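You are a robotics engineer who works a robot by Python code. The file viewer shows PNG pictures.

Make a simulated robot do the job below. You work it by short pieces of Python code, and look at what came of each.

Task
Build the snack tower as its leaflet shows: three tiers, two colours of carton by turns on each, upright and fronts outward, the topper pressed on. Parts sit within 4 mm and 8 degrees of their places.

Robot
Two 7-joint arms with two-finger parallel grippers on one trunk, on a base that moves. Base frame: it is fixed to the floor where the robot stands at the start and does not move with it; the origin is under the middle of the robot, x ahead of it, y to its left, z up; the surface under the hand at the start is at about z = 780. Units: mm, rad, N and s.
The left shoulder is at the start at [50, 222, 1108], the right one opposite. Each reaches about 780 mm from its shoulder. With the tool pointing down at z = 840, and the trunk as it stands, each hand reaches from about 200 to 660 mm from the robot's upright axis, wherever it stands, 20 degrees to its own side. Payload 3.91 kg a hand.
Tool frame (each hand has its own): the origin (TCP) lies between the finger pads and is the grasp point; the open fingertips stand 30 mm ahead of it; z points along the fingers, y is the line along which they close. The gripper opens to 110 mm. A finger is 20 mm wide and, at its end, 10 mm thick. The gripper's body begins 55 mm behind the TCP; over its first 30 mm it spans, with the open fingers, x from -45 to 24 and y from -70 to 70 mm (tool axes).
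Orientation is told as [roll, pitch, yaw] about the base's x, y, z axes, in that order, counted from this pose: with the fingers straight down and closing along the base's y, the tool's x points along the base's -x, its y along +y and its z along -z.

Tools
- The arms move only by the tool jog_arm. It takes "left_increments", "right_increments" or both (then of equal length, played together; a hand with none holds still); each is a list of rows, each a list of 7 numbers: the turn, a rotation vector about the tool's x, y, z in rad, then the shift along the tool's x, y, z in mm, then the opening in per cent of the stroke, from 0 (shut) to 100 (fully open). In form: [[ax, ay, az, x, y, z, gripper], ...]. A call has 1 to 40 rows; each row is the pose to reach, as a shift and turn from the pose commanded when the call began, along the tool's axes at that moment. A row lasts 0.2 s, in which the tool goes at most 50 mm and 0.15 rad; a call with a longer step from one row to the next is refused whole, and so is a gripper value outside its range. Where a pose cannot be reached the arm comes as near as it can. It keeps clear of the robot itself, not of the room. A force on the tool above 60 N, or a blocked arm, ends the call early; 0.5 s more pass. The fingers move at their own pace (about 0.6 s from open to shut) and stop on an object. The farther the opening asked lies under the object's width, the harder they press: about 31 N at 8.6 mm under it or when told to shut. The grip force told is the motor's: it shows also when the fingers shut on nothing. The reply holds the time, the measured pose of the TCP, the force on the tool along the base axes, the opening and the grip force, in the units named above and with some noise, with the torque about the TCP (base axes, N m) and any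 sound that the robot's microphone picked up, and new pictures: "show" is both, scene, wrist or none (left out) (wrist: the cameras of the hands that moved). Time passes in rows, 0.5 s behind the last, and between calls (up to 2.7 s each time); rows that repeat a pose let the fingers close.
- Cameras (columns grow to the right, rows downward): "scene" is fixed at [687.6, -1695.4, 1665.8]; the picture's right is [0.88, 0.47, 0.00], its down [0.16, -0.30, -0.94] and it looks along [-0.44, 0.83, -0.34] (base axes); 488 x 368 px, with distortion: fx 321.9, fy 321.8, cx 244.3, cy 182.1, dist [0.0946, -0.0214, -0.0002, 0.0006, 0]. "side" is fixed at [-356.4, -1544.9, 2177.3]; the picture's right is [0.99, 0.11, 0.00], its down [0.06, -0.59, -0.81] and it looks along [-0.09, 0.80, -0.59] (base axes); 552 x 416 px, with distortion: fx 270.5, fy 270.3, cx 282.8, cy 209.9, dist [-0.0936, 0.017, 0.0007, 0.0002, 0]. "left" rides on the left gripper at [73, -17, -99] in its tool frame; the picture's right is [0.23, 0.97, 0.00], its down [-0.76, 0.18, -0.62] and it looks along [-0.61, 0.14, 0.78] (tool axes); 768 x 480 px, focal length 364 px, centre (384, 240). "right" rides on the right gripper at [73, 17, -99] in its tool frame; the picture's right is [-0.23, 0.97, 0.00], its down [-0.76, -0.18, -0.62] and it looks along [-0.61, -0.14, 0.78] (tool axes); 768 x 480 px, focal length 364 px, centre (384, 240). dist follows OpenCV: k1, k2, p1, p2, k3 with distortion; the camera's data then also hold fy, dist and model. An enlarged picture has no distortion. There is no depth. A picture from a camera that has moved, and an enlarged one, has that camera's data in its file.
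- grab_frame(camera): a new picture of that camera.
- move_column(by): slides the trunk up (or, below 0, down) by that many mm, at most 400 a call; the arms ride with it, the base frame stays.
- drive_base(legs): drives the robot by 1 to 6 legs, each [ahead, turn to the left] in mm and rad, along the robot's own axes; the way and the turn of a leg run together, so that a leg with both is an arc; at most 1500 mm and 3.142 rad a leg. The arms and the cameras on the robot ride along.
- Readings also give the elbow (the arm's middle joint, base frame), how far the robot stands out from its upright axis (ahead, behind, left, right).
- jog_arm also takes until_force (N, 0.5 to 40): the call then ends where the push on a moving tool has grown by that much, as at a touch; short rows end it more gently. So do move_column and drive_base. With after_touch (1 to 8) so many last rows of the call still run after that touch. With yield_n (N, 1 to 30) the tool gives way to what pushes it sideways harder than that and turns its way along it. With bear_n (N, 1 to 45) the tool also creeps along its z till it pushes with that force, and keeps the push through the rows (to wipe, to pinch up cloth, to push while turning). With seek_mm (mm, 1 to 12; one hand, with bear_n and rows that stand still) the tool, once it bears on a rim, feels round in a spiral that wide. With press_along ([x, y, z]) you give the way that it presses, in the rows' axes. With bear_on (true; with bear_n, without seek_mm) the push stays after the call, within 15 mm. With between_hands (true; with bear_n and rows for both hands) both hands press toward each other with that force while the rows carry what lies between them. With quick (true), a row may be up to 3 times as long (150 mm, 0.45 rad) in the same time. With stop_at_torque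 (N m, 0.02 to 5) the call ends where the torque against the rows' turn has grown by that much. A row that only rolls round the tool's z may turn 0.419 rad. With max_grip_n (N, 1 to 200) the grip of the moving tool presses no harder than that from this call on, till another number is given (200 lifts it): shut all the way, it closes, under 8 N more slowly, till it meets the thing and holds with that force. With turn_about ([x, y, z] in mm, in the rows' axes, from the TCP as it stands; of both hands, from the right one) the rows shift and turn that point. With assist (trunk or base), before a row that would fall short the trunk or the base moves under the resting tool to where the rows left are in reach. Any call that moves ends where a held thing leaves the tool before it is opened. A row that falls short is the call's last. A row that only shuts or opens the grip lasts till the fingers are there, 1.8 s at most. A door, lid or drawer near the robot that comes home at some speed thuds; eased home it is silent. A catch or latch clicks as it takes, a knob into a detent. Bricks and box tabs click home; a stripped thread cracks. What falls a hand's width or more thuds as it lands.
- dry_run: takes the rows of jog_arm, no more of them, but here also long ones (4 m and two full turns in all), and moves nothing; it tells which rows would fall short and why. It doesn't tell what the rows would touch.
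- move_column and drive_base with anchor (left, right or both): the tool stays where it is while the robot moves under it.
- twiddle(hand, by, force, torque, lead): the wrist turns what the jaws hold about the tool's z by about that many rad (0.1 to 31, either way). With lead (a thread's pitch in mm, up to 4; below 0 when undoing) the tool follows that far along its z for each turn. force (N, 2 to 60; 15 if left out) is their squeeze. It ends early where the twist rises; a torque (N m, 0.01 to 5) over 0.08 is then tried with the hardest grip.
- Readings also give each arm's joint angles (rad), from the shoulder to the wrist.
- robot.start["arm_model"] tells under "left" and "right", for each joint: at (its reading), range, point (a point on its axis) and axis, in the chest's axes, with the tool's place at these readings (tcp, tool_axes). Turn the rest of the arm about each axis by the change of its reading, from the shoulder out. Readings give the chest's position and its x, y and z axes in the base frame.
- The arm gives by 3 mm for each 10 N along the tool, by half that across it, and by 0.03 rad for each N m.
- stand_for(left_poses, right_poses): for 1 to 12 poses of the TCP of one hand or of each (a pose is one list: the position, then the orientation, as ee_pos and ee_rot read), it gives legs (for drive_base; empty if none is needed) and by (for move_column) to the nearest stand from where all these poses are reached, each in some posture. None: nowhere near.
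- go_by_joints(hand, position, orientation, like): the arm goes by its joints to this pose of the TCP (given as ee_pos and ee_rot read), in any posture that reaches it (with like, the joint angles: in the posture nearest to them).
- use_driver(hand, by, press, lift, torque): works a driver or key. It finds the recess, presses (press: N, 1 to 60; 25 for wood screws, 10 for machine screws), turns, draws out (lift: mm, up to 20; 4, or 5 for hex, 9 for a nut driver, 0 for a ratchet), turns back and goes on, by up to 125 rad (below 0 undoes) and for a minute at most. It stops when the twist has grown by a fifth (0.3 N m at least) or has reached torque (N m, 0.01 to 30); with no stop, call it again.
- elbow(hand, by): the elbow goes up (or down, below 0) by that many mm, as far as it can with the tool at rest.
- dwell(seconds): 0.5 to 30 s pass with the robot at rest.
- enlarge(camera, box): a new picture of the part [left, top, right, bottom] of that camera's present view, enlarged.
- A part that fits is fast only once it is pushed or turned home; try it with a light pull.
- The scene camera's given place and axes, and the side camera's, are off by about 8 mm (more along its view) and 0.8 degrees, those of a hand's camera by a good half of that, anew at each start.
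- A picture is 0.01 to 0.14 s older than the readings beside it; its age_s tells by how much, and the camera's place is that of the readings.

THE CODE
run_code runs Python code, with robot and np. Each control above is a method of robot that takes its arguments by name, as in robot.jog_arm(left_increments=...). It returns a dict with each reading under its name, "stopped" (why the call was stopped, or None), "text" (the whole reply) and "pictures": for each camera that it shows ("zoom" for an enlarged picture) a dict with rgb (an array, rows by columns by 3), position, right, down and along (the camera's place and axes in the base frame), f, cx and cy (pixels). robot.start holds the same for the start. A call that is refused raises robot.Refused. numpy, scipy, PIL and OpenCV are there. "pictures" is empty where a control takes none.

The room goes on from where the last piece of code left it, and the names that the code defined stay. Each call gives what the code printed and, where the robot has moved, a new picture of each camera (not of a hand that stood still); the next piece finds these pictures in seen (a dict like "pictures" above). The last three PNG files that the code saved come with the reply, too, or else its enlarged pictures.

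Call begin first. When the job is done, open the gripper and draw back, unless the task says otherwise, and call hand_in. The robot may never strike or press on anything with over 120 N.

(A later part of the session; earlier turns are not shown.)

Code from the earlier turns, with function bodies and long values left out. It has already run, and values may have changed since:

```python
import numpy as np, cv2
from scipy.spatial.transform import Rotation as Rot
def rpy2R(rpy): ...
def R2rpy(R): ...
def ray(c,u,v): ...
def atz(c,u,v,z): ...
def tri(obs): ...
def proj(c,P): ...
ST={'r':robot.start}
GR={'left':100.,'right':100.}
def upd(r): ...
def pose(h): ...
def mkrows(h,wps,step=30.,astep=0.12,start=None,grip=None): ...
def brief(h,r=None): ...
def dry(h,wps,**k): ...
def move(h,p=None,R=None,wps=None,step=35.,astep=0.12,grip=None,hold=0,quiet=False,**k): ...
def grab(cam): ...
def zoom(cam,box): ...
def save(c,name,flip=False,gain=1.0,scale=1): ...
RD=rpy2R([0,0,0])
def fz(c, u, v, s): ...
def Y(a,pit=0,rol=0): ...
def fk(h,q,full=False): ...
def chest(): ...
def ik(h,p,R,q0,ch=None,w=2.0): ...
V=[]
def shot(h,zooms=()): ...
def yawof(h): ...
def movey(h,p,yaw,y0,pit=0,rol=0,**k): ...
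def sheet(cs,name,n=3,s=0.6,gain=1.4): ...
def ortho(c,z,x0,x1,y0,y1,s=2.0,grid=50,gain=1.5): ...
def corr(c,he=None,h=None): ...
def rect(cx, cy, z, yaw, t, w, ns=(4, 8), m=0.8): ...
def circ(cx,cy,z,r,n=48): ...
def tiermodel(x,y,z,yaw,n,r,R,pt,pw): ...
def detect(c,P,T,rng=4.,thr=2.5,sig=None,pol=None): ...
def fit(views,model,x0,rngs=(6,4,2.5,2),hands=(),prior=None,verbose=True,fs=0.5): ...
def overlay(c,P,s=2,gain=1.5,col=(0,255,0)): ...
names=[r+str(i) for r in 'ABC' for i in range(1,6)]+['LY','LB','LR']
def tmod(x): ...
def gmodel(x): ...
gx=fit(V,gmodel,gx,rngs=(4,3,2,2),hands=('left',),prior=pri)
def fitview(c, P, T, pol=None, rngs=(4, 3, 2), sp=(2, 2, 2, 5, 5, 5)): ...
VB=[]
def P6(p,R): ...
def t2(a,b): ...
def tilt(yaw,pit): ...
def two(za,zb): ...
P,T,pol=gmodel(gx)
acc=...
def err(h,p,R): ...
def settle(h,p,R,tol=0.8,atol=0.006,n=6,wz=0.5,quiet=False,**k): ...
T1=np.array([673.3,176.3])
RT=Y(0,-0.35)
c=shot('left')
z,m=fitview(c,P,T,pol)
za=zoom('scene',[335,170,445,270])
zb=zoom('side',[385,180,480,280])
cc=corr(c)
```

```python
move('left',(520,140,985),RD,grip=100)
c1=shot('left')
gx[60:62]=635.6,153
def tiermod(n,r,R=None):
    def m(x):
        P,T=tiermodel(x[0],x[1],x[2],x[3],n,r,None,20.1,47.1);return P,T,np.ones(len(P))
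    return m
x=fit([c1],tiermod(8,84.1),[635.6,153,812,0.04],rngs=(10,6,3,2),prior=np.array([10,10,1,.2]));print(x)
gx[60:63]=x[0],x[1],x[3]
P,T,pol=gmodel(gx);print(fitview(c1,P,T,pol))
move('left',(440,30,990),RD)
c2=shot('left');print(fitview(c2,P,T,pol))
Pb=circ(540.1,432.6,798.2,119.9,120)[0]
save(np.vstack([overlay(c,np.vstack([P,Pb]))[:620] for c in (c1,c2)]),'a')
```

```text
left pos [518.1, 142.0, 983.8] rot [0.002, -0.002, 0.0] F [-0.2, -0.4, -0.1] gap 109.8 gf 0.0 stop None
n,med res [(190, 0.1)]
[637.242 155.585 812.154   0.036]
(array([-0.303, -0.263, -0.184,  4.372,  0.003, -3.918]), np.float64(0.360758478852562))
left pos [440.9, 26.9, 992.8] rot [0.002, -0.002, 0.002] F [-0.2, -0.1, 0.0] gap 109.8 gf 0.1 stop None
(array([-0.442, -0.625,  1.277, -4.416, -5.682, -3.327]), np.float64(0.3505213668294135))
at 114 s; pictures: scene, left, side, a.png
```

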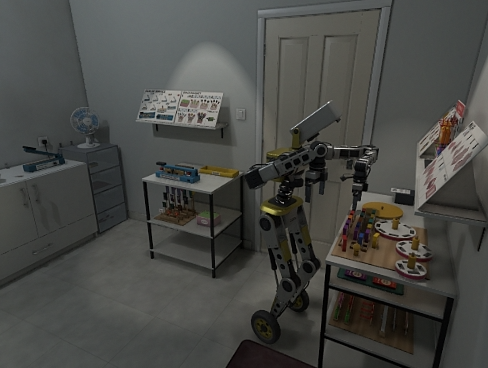

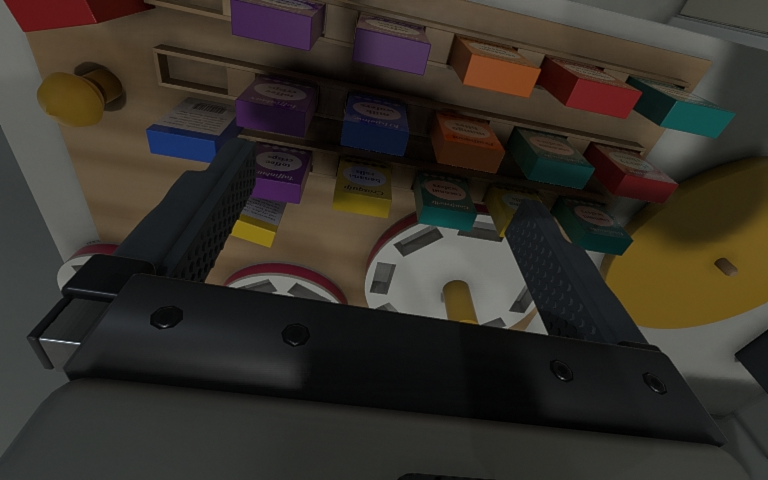

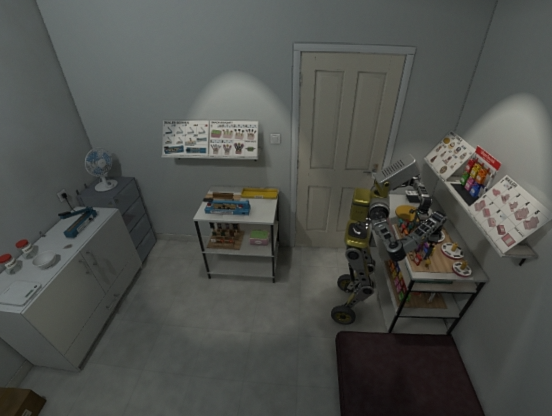

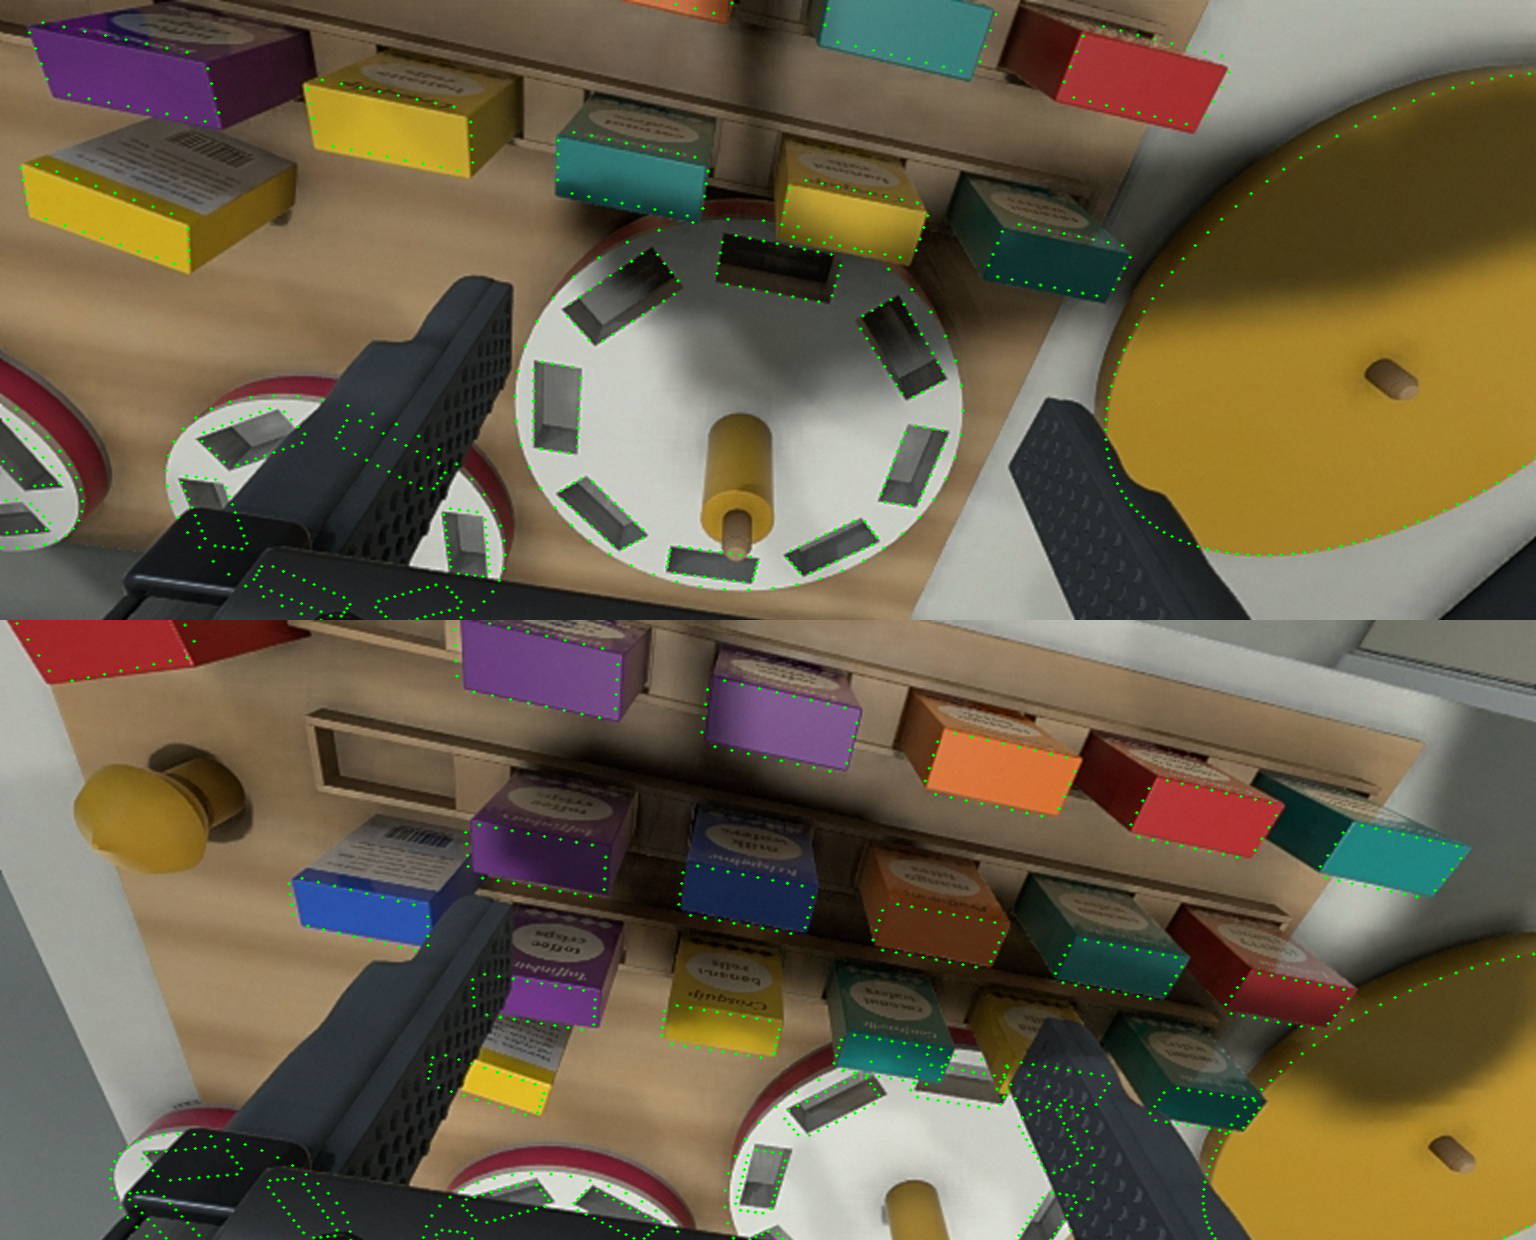

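```python
T1=np.array([636.6,155.0]);RT=Y(0,-0.3)
move('left',(T1[0]-20,T1[1],945),RT,grip=60)
def gmask(h,gap):
    # gripper mask for a given opening
    m=np.zeros((480,768),np.uint8)
    if h=='left': cv2.fillPoly(m,[np.array([(0,480),(55,370),(130,268),(665,345),(768,470),(768,480)],np.int32)],1)
    else: cv2.fillPoly(m,[np.array([(0,480),(73,365),(100,336),(700,262),(768,330),(768,480)],np.int32)],1)
    c=corr(CT[h],h=h)
    for s in (1,-1):
        for (za,zb,th) in [(32,3,11),(3,-56,22)]:
            pts=np.array([(x,s*(gap/2+y),z) for x in (-11,11) for y in (-1,th) for z in (za,zb)])
            cv2.fillConvexPoly(m,cv2.convexHull(proj(c,pts).astype(np.int32)),1)
    return cv2.dilate(m,np.ones((7,7),np.uint8))>0
def intool(c):
    p,R=c['tool'];d=dict(c);d['position']=R.T@(c['position']-p)
    for k in ('right','down','along'): d[k]=R.T@c[k]
    return d
CT={}
ts=[intool(c) for c in V+VB];CT['left']={k:np.mean([t[k] for t in ts],0) for k in ('position','right','down','along')};CT['left'].update(f=364.4,cx=384,cy=240,hand='left')
print(CT['left'],corr(CT['left'])['position'])
_shot=shot
def shot(h,zooms=()):
    c=_shot(h,zooms)
    if h in CT: c['mask']=gmask(h,c['gap'])
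    for z in c['z']:
        for k in ('hand','tool','gap','mask'):
            if k in c: z[k]=c[k]
    return c
c=shot('left')
x=fit([c],tiermod(8,84.1),[*T1,812,0.036],rngs=(10,6,3,2),prior=np.array([10,10,1,.2]));print(x)
im=overlay(c,tiermod(8,84.1)(x)[0]);mk=cv2.resize(c['mask'].astype(np.uint8),None,fx=2,fy=2)>0;im[mk,2]=150
save(im[:700],'a')
```

```text
left pos [617.5, 157.2, 942.2] rot [0.001, -0.291, 0.005] F [-0.3, -0.1, 0.4] gap 65.8 gf 0.0 stop None
{'position': array([ 73.704, -17.   , -98.598]), 'right': array([ 0.228,  0.974, -0.   ]), 'down': array([-0.762,  0.178, -0.623]), 'along': array([-0.607,  0.142,  0.782]), 'f': 364.4, 'cx': 384, 'cy': 240, 'hand': 'left'} [  77.852  -24.089 -103.859]
n,med res [(113, 0.07)]
[635.556 153.557 810.303   0.039]
at 117 s; pictures: scene, left, side, a.png
```

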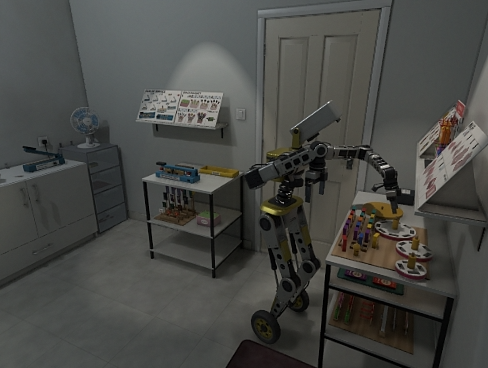

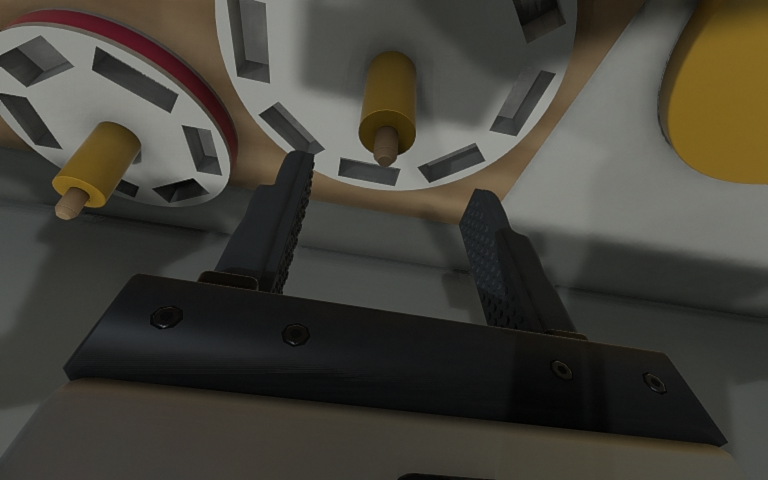

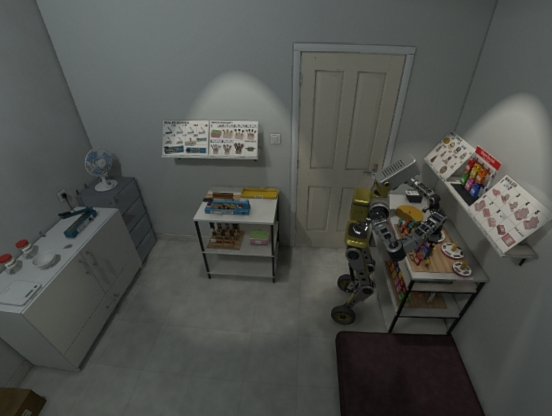

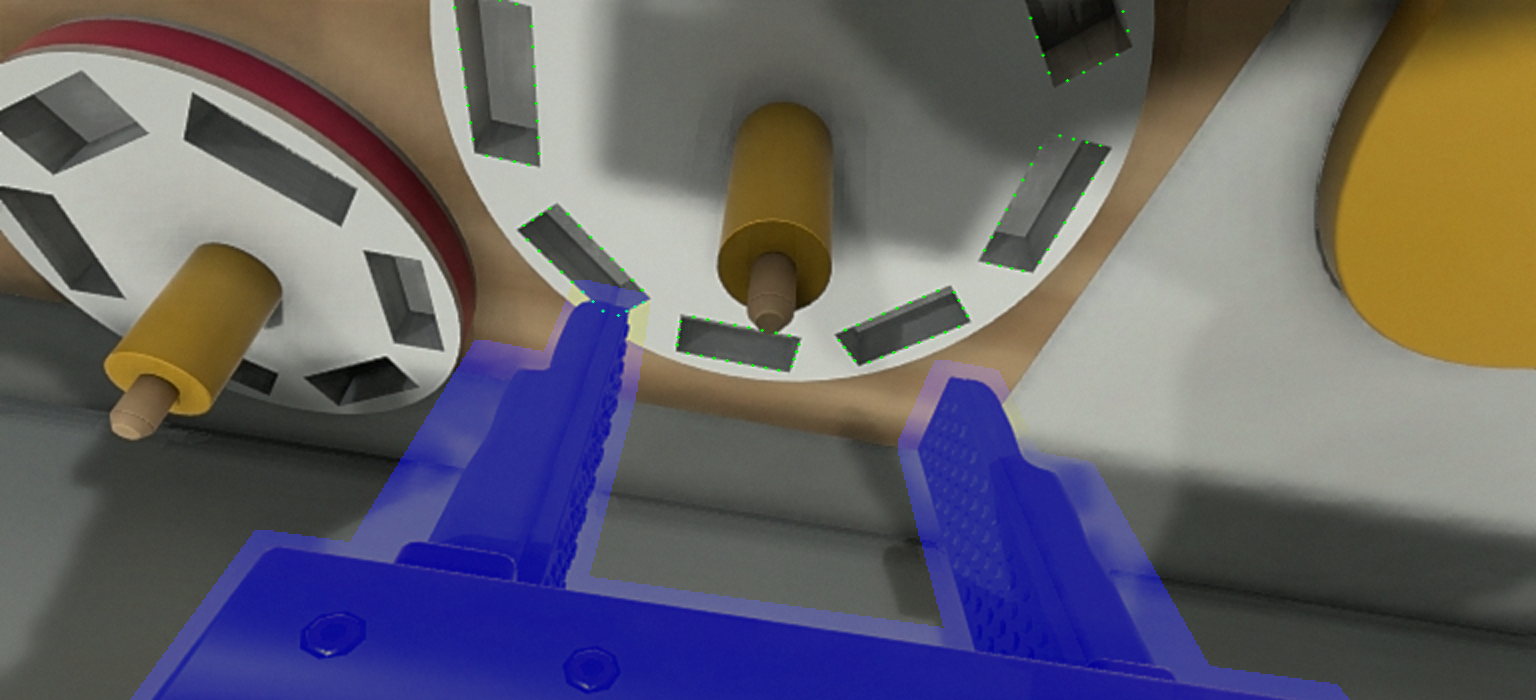

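```python
T1=np.array([635.8,154.0])
move('left',(*T1,915),RT)
move('left',(*T1,850),RT,step=12,until_force=6)
settle('left',(*T1,850),RT)
c=shot('left')
x=fit([c],tiermod(8,84.1),[*T1,811,0.036],rngs=(10,6,3,2),prior=np.array([10,10,1,.2]));print(x,c['tool'][0])
```

```text
left pos [637.3, 152.5, 919.2] rot [0.0, -0.303, -0.002] F [-1.3, 0.2, -0.2] gap 65.8 gf 0.1 stop None
left pos [634.3, 156.2, 848.3] rot [-0.002, -0.304, -0.001] F [0.2, 0.2, 0.0] gap 65.8 gf 0.1 stop None
settled 5 [634.8 154.8 849.6] err [ 1.  -0.8  0.4] [-0.001  0.004  0.003]
n,med res [(82, 0.2)]
[635.223 154.636 810.926   0.037] [634.7 154.6 849.4]
at 125 s; pictures: scene, left, side
```

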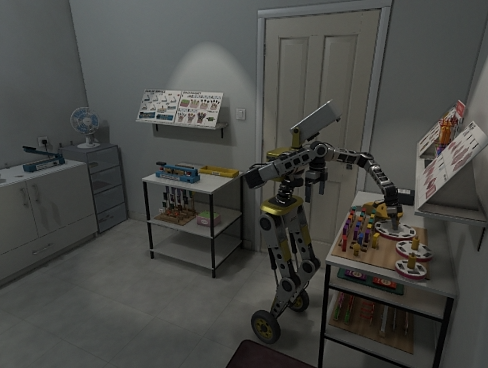

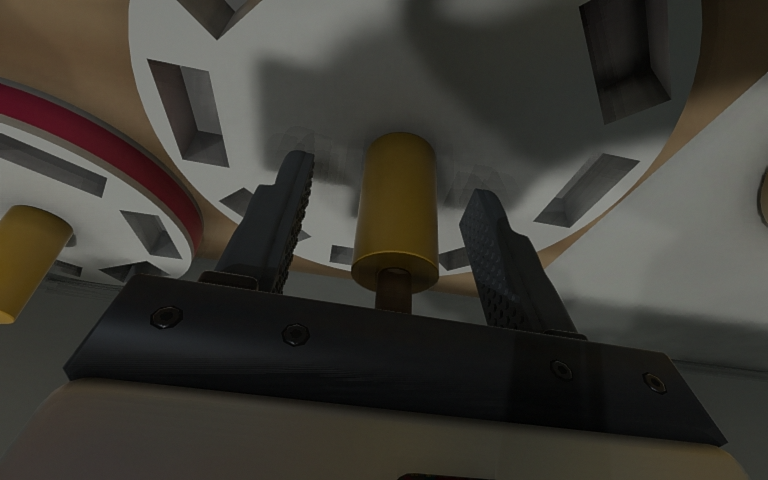

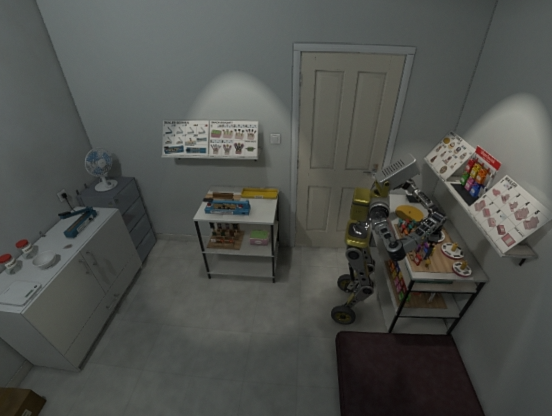

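```python
def grip(h,g,n=4,**k):
    GR[h]=g
    r=upd(robot.jog_arm(**{h+'_increments':[[0,0,0,0,0,0,g]]*n},**k));brief(h,r);return r
def rel(h,d,step=20.,hold=0,R=None,quiet=False,**k):
    p0,Ra=pose(h);return move(h,p0+np.array(d,float),R,step=step,hold=hold,quiet=quiet,**k)
grip('left',0)
rel('left',(4,0,25),step=6)
rel('left',(6,5,60),step=15,hold=3)
c=shot('left')
def tier6(n,r):
    P0,T0=tiermodel(0,0,0,0,n,r,None,20.1,47.1)
    def m(x):
        R=Rot.from_rotvec([x[4],x[5],0]).as_matrix()@Rot.from_euler('z',x[3]).as_matrix()
        return P0@R.T+x[:3],T0@R.T,np.ones(len(P0))
    return m
p=c['tool'][0]
x=fit([c],tier6(8,84.1),[p[0],p[1],p[2]-38.5,0.036,0,0],rngs=(10,6,3,2),prior=np.array([10,10,3,.2,.05,.05]));print(x,p,x[:3]-p)
save(overlay(c,tier6(8,84.1)(x)[0])[:700],'a')
```

```text
left pos [635.3, 153.4, 850.3] rot [-0.001, -0.296, 0.005] F [-0.3, 0.3, 0.9] gap 29.1 gf 30.6 stop None
left pos [640.2, 153.2, 876.0] rot [-0.001, -0.299, 0.006] F [-0.4, 0.5, -1.7] gap 29.1 gf 31.4 stop None
left pos [644.6, 158.9, 936.0] rot [-0.001, -0.299, 0.004] F [0.5, 0.4, -1.1] gap 29.1 gf 30.4 stop None
n,med res [(91, 0.16)]
[646.192 158.498 895.592   0.043   0.001  -0.008] [644.6 158.8 935.7] [  1.592  -0.302 -40.108]
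at 130 s; pictures: scene, left, side, a.png
```

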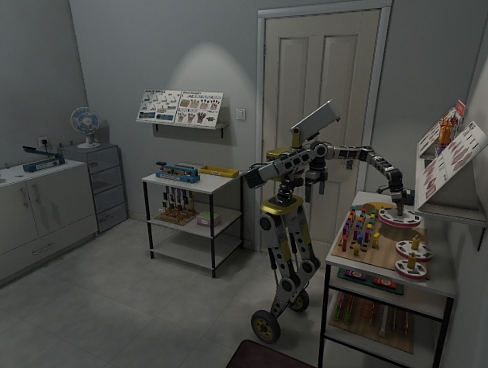

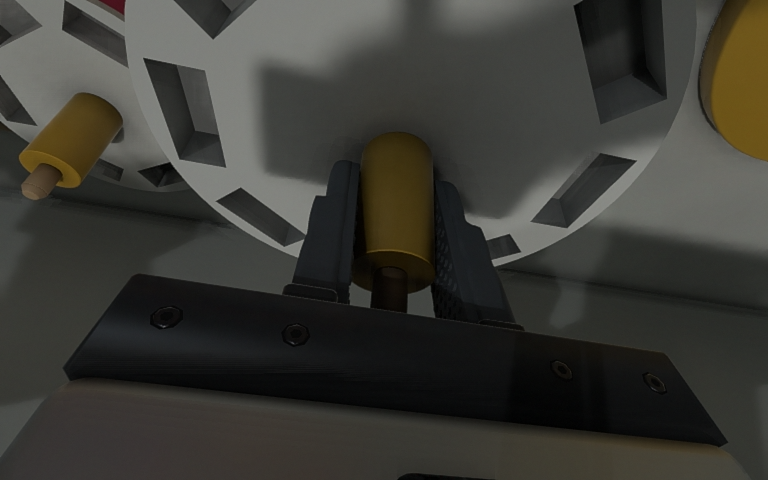

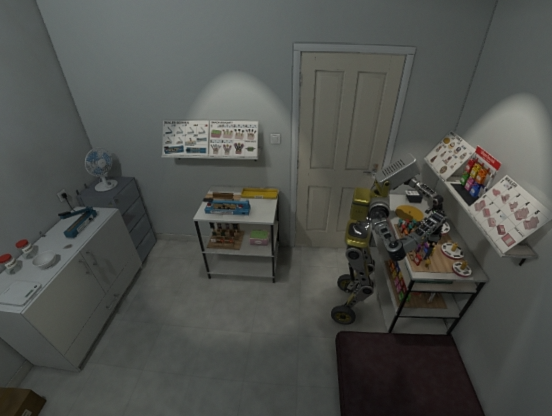

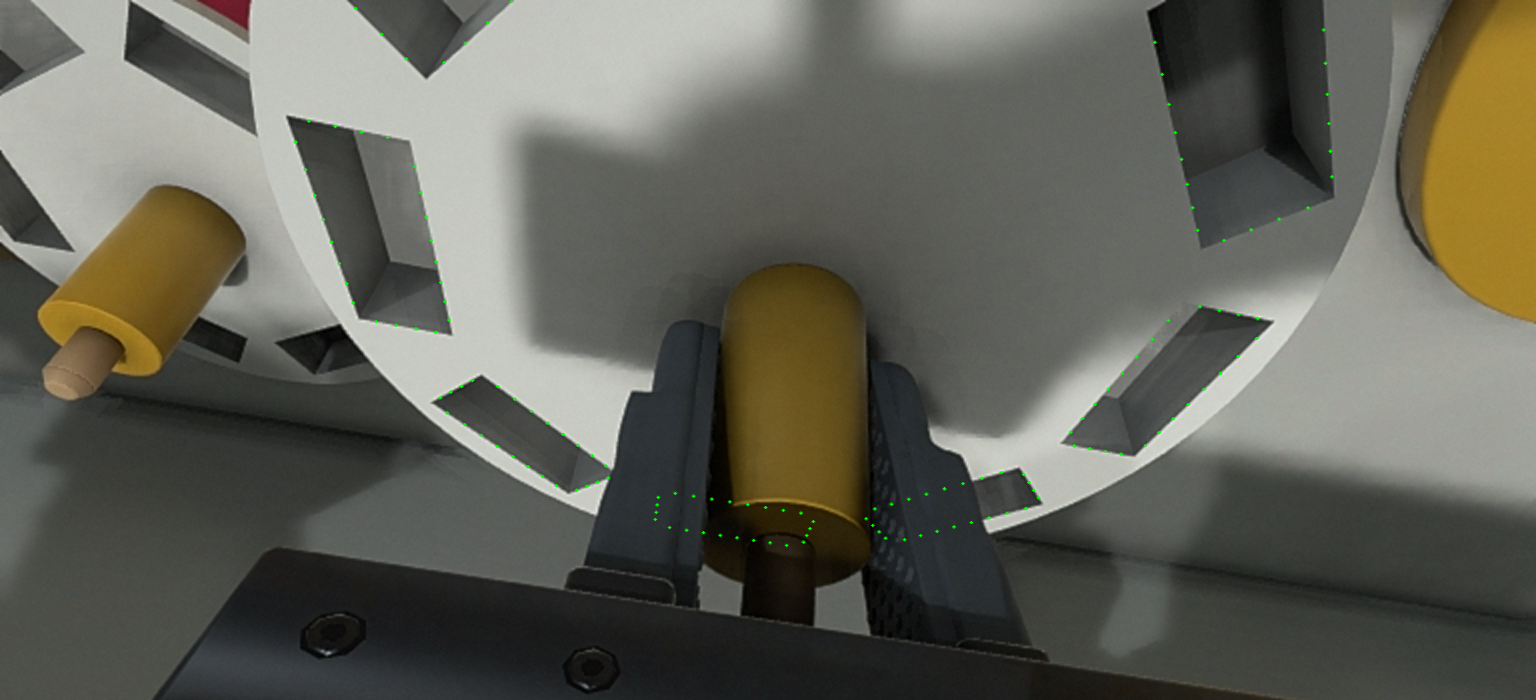

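```python
BC=np.array([540.1,432.6])
zb0=zoom('scene',[355,190,415,235])
tgt=np.r_[BC-[1.2,-0.2],888]
move('left',wps=[((640,300,936),RT),((*tgt[:2],930),RT)],step=25)
move('left',tgt,RT,step=12,until_force=5)
settle('left',tgt,RT)
c=shot('left')
zb1=zoom('scene',[355,190,415,235])
save(overlay(c,circ(*BC,798.2,119.9,120)[0])[:700],'a')
save(np.vstack([zb0['rgb'],zb1['rgb']]),'b',gain=1.6,scale=1.5)
```

```text
left pos [541.5, 432.5, 931.9] rot [-0.002, -0.301, -0.005] F [0.2, 0.5, -1.1] gap 29.1 gf 30.8 stop None
left pos [537.5, 433.5, 886.6] rot [-0.001, -0.299, 0.006] F [0.6, 0.4, -1.5] gap 29.1 gf 30.3 stop None
settled 1 [539.4 433.2 887.5] err [-0.5 -0.4  0.5] [ 0.002 -0.001 -0.005]
at 136 s; pictures: scene, left, side, a.png, b.png
```

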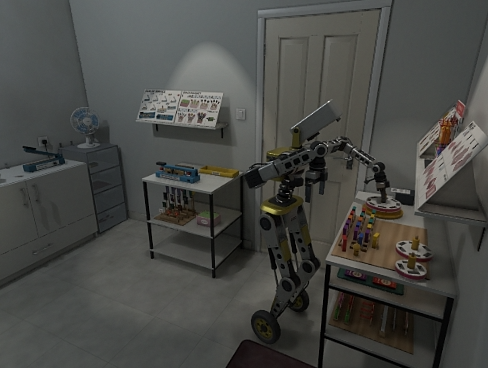

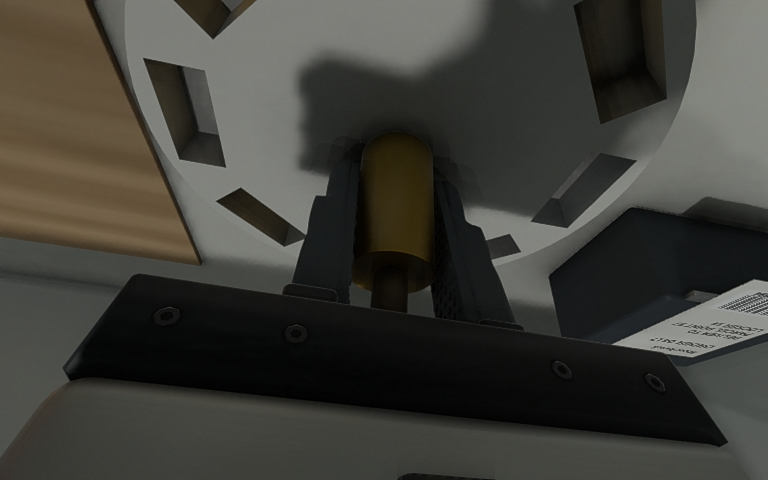

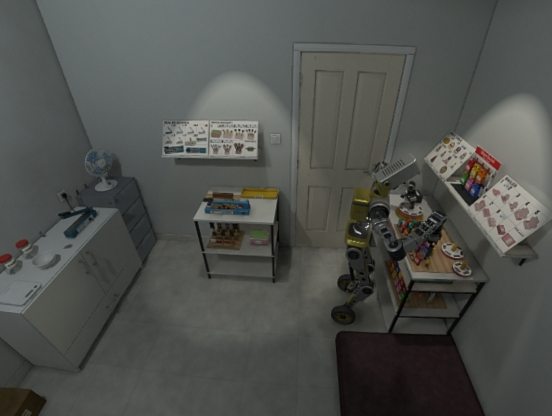

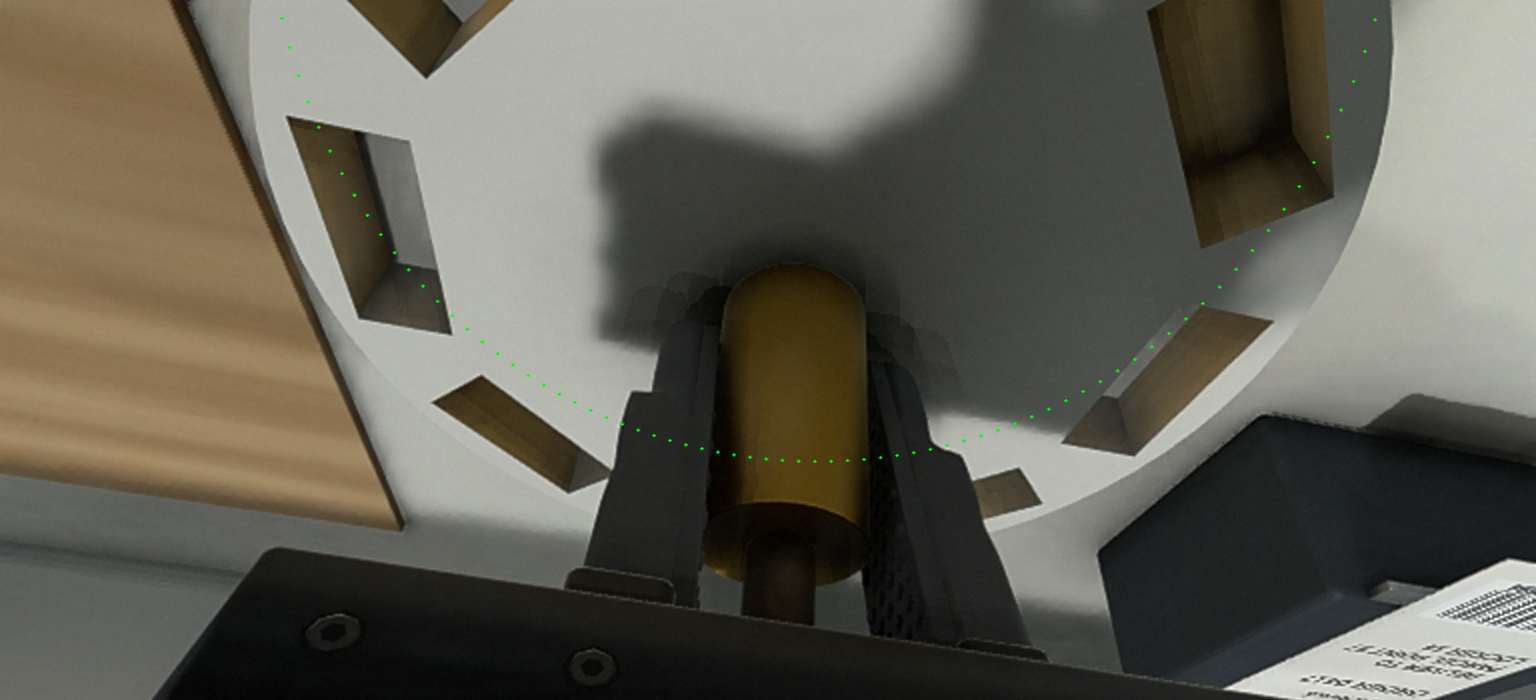

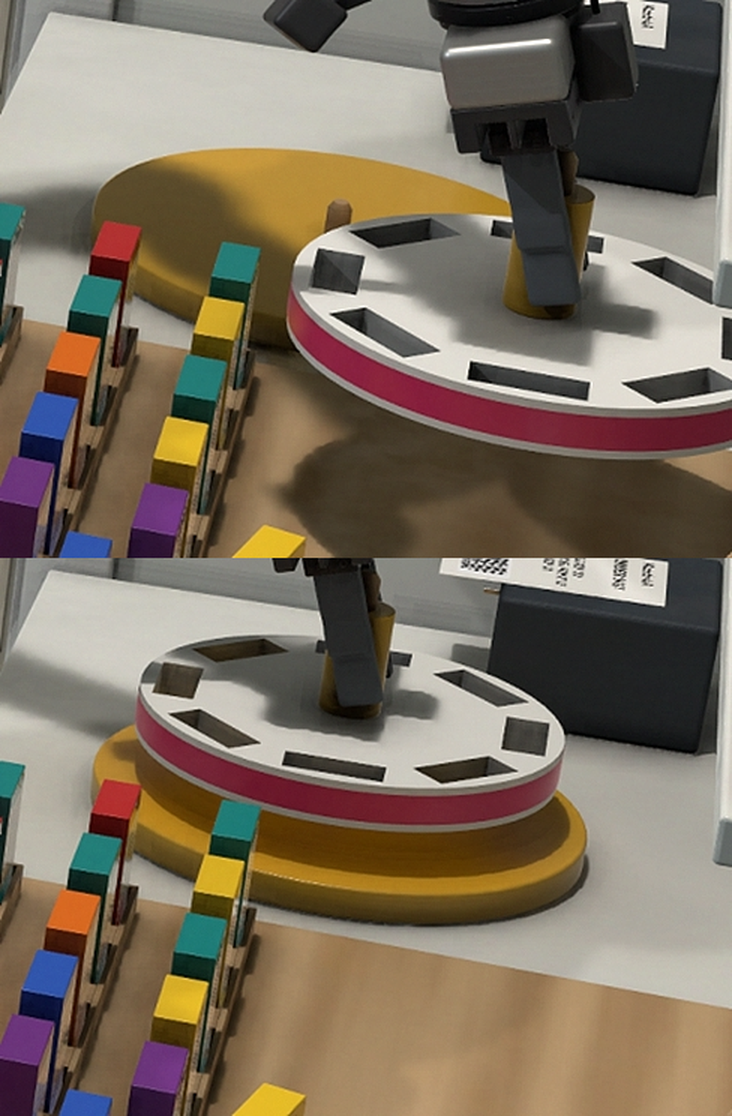

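```python
r=rel('left',(0,0,-30),step=2,until_force=7);print(r['text'])
```

```text
left pos [538.2, 433.3, 862.3] rot [-0.001, -0.296, 0.004] F [-0.8, -0.7, 0.5] gap 29.1 gf 30.6 stop stopped in row 15 (left hand): the force on the tool changed by as much as was asked; the commanded pose now lies on the row's line, as far along as the tool got
clock: 139.4
left_ee_pos: [538.2, 433.3, 862.3]
left_ee_rot: [-0.001, -0.296, 0.004]
left_contact_force: [-0.8, -0.7, 0.5]
left_moment: [0.02, 0.11, 0.01]
left_finger_gap: 29.1
left_grasp_force: 30.6
left_joint angles: [1.199, 1.573, -1.684, 1.691, 1.377, -0.812, 0.412]
left_elbow: [238.6, 497.7, 1178.4]
right_ee_pos: [325.4, -388.1, 1155.6]
right_ee_rot: [0.002, 0.002, -0.198]
right_contact_force: [-0.1, -0.4, -0.4]
right_moment: [-0.01, 0.0, 0.04]
right_finger_gap: 109.8
right_grasp_force: 0.0
right_joint angles: [1.955, 1.325, -1.415, 2.053, -1.22, 1.986, -2.332]
right_elbow: [99.9, -521.9, 1225.1]
left joints allow a turn about the tool's z of: [3.316, -2.618]
trunk travel left (down, up): [-430.0, 52.0]
robot x, y, heading: [70.8, -1.2, -0.199]
stands out: [405.0, 293.0, 572.0, 570.0]
chest position: [70.3, 0.7, 1187.3]
chest axes: [[0.9809, -0.1946, 0.0], [0.1946, 0.9809, 0.0002], [-0.0001, -0.0002, 1.0]]
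stops so far: 1
stopped in row 15 (left hand): the force on the tool changed by as much as was asked; the commanded pose now lies on the row's line, as far along as the tool got
at 139 s; pictures: scene, left, side
```

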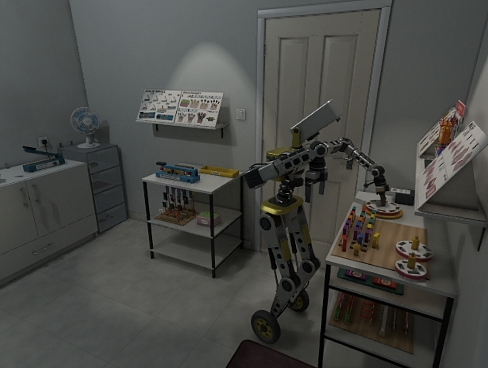

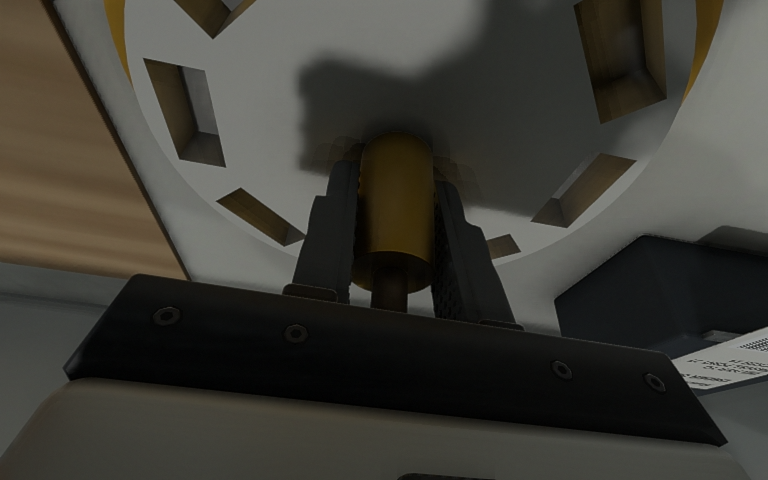

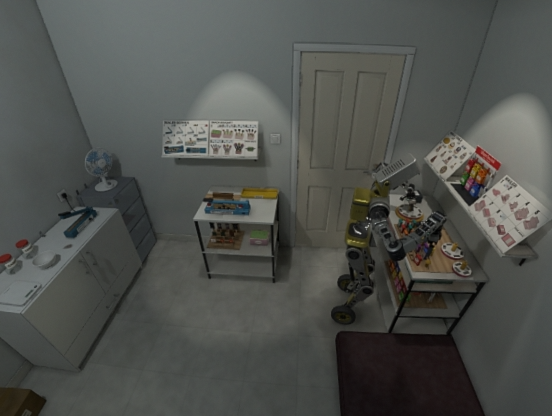

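```python
r=rel('left',(0,0,-10),step=1,until_force=18);print(r.get('sound'),[l for l in r['text'].split('\n') if 'sound' in l or 'hear' in l or 'click' in l])
zb1=zoom('scene',[355,190,415,235])
grip('left',50)
move('left',(530,433,930),RT,step=20)
move('left',(500,425,985),RD,grip=100)
c=shot('left')
x=fit([c],tier6(8,84.1),[*BC,822,0.04,0,0],rngs=(10,6,3,2),prior=np.array([10,10,3,.2,.05,.05]));print(x)
bx=fit([c],lambda x:circ(x[0],x[1],x[2],119.9,120),[*BC,798.2],rngs=(6,3,2));print(bx)
save(zb1,'b',gain=1.6,scale=1.5)
```

```text
left pos [538.3, 433.2, 862.2] rot [-0.001, -0.298, 0.003] F [0.4, 0.4, 2.8] gap 29.1 gf 30.7 stop stopped in row 10 (left hand): the force on the tool changed by as much as was asked; the commanded pose now lies on the row's line, as far along as the tool got
None []
left pos [538.1, 433.3, 862.3] rot [-0.001, -0.298, 0.003] F [-0.2, -0.2, -0.2] gap 55.1 gf 0.0 stop None
left pos [531.2, 432.2, 929.8] rot [0.003, -0.3, -0.007] F [-0.6, 0.7, -0.3] gap 55.1 gf 0.0 stop None
left pos [499.4, 424.9, 982.8] rot [0.001, -0.005, 0.002] F [-0.2, 0.0, 0.0] gap 110.1 gf 0.0 stop None
n,med res [(185, 0.06)]
[540.446 433.263 823.332   0.04    0.003  -0.005]
n,med res [(68, 0.23)]
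[540.877 432.827 798.179]
at 147 s; pictures: scene, left, side, b.png
```

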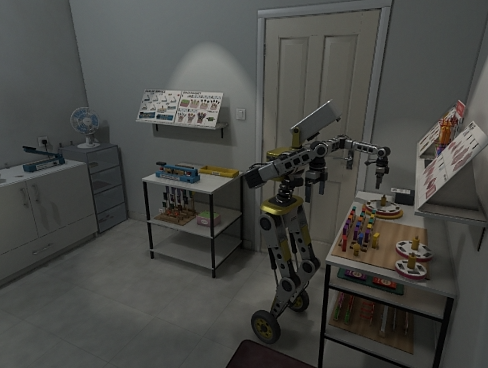

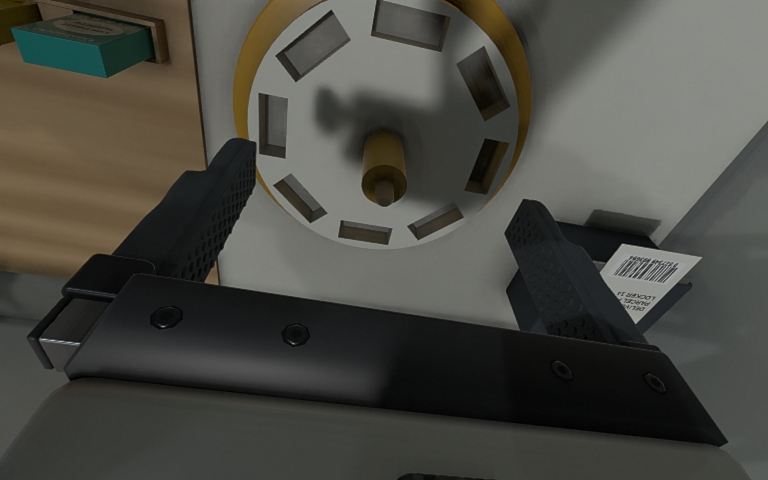

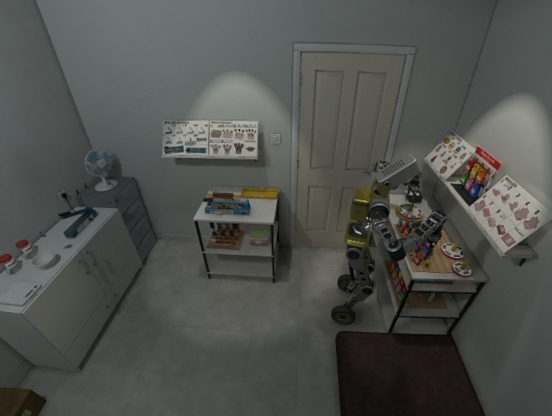

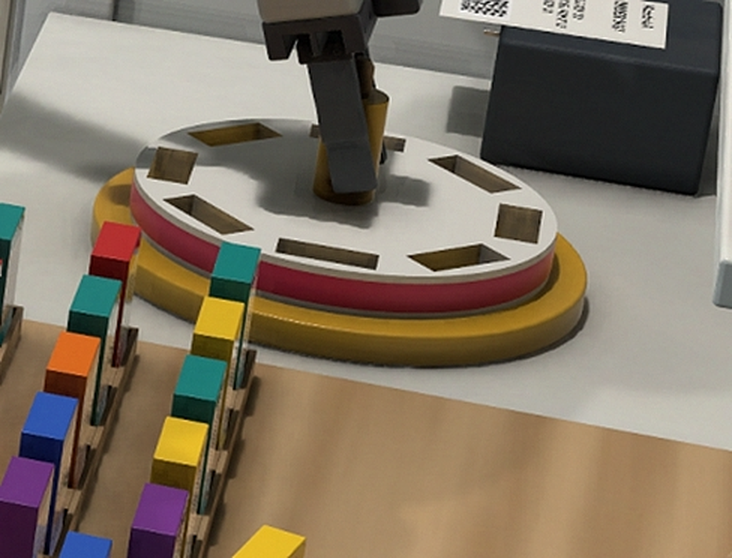

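```python
CW,CTk,CH=44.8,17.9,70.0
CART={n:gx[6+3*k:9+3*k].copy() for k,n in enumerate(names)}
ZT=856.7
def Rz(a): return Rot.from_euler('z',a).as_matrix()
def hidden(o,P,boxes,inf=0.2):
    hid=np.zeros(len(P),bool)
    for cen,R,half in boxes:
        a=(o-cen)@R;d=(P-o)@R;d=np.where(np.abs(d)<1e-9,1e-9,d);hf=np.array(half)+inf
        t1=(-hf-a)/d;t2=(hf-a)/d;tn=np.minimum(t1,t2).max(1);tf=np.maximum(t1,t2).min(1)
        hid|=(tn<tf)&(tn<1)&(tf>0)
    return hid
def topmod(x):
    return rect(x[0],x[1],x[2],x[3],CTk,CW,ns=(6,14))
def see_carton(h,name,c=None,zt=None,rngs=(8,5,3,2)):
    c=c or shot(h);a=CART[name]
    x=fit([c],topmod,[a[0],a[1],zt or ZT,a[2]],rngs=rngs,prior=np.array([8,8,0.7,.15]),verbose=False)
    P,T=topmod(x);idx,q,n=detect(c,P,T,2);res=((proj(corr(c),P[idx])-q)*n).sum(1)
    print(name,'seen',x,'moved',x[:2]-a[:2],'inl',(np.abs(res)<0.7).sum(),'/',len(P))
    return x,c,(np.abs(res)<0.7).sum()
YAW={'left':0.,'right':0.}
def goy(h,p,yaw,pit=0,via=(),step=35.,**k):
    p0,Ra=pose(h);y0=YAW[h];y0+=(yawof(h)-y0+np.pi)%(2*np.pi)-np.pi
    pts=[p0]+[np.array(v,float) for v in via]+[np.array(p,float)]
    L=np.r_[0,np.cumsum([np.linalg.norm(b-a)+1e-6 for a,b in zip(pts,pts[1:])])]
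    ts=sorted(set(list(L[1:]/L[-1])+([0.33,0.66] if abs(yaw-y0)>2 else [])))
    wps=[(np.array([np.interp(t*L[-1],L,[q[i] for q in pts]) for i in range(3)]),Y(y0+(yaw-y0)*t,pit*t)) for t in ts]
    r=move(h,wps=wps,astep=0.135,step=step,**k);YAW[h]=yaw;return r
a=CART['C1']
goy('left',(a[0],a[1],915),a[2],via=[(505,330,985)],grip=53)
x,c,n=see_carton('left','C1')
save(overlay(c,topmod(x)[0])[:700],'a')
```

```text
left pos [508.2, 237.7, 918.4] rot [0.004, 0.004, 0.042] F [0.0, 0.7, 0.5] gap 58.6 gf 0.0 stop None
C1 seen [512.008 235.932 855.973   0.045] moved [ 1.206 -0.237] inl 40 / 40
at 150 s; pictures: scene, left, side, a.png
```

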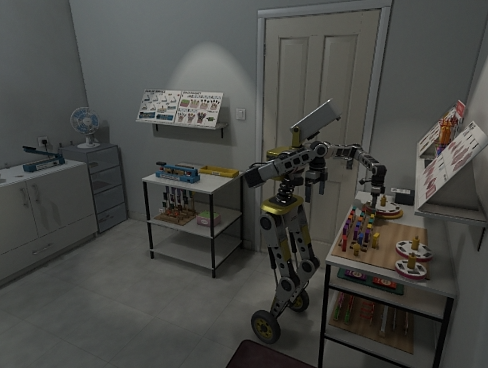

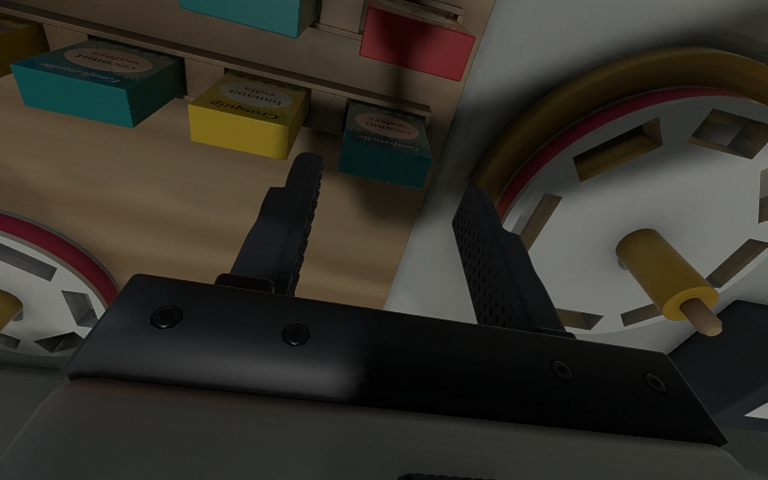

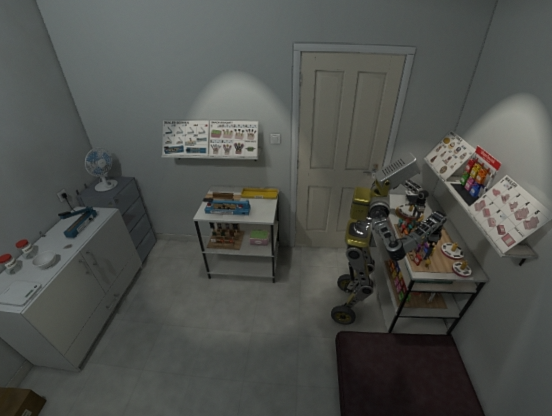

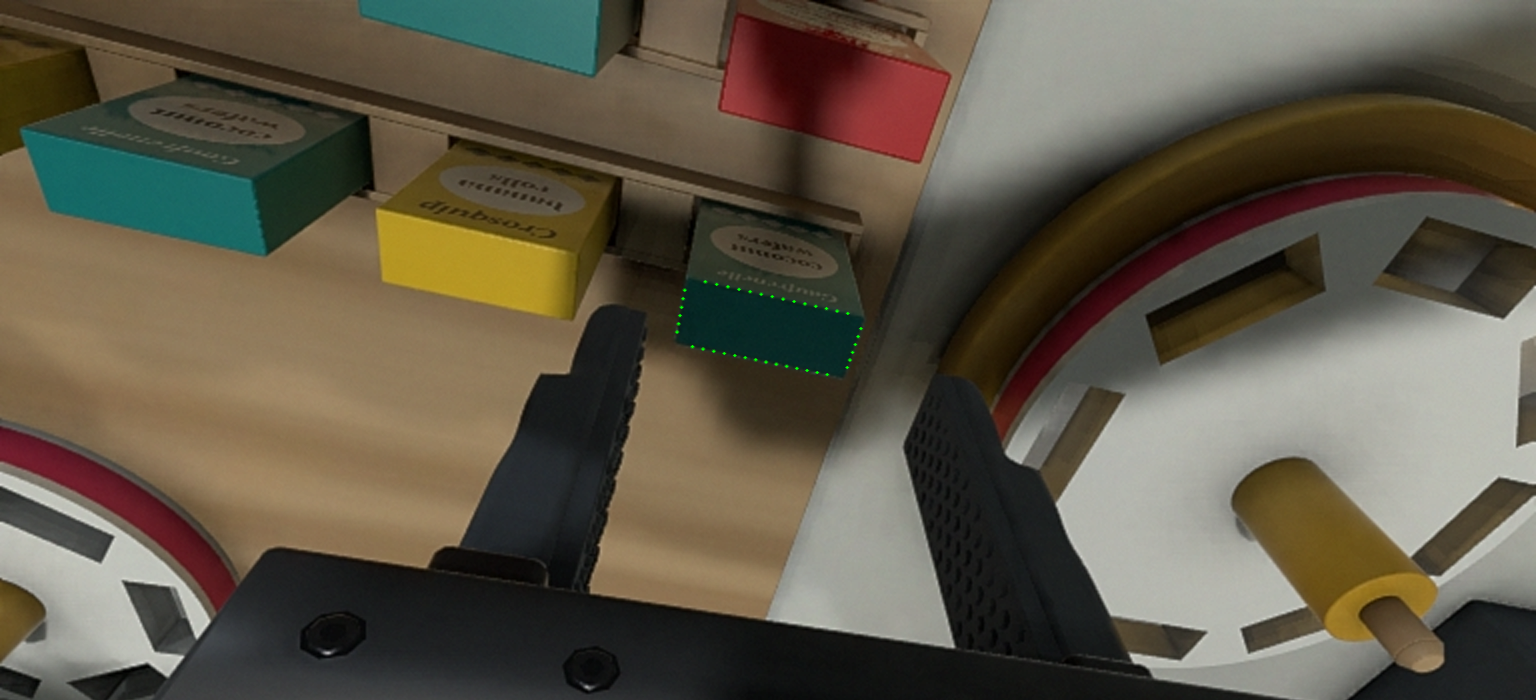

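```python
def grasp(h,x,yaw,dz=6,force=16):
    R=Y(yaw);p=np.array([x[0],x[1],x[2]+dz])
    move(h,p+[0,0,32],R,quiet=True);settle(h,p+[0,0,32],R,tol=1.8,atol=0.015,n=3,wz=0.2,quiet=True)
    r=move(h,p,R,step=8,until_force=4,quiet=True)
    if r['stopped']: return False
    settle(h,p,R,tol=1.2,atol=0.012,n=4)
    r=grip(h,0,n=6,max_grip_n=force)
    return 41<r[h+'_finger_gap']<47
ok=grasp('left',x,x[3]);print(ok)
if ok:
    gp=pose('left')
    r=rel('left',(0,0,30),step=6,until_force=8)
    c=shot('left',[(290,100,500,270)])
    save(c['z'][0],'a',gain=1.8,scale=1.5)
```

```text
settled 1 [511.5 235.  862.1] err [ 0.508  0.932 -0.127] [-0.005 -0.003  0.003]
left pos [511.4, 234.9, 862.1] rot [0.005, 0.003, 0.042] F [0.5, 0.1, -0.4] gap 43.6 gf 15.4 stop None
True
left pos [511.0, 236.0, 892.1] rot [0.005, 0.003, 0.042] F [0.4, 1.1, -0.4] gap 43.6 gf 15.1 stop None
at 157 s; pictures: scene, left, side, a.png
```

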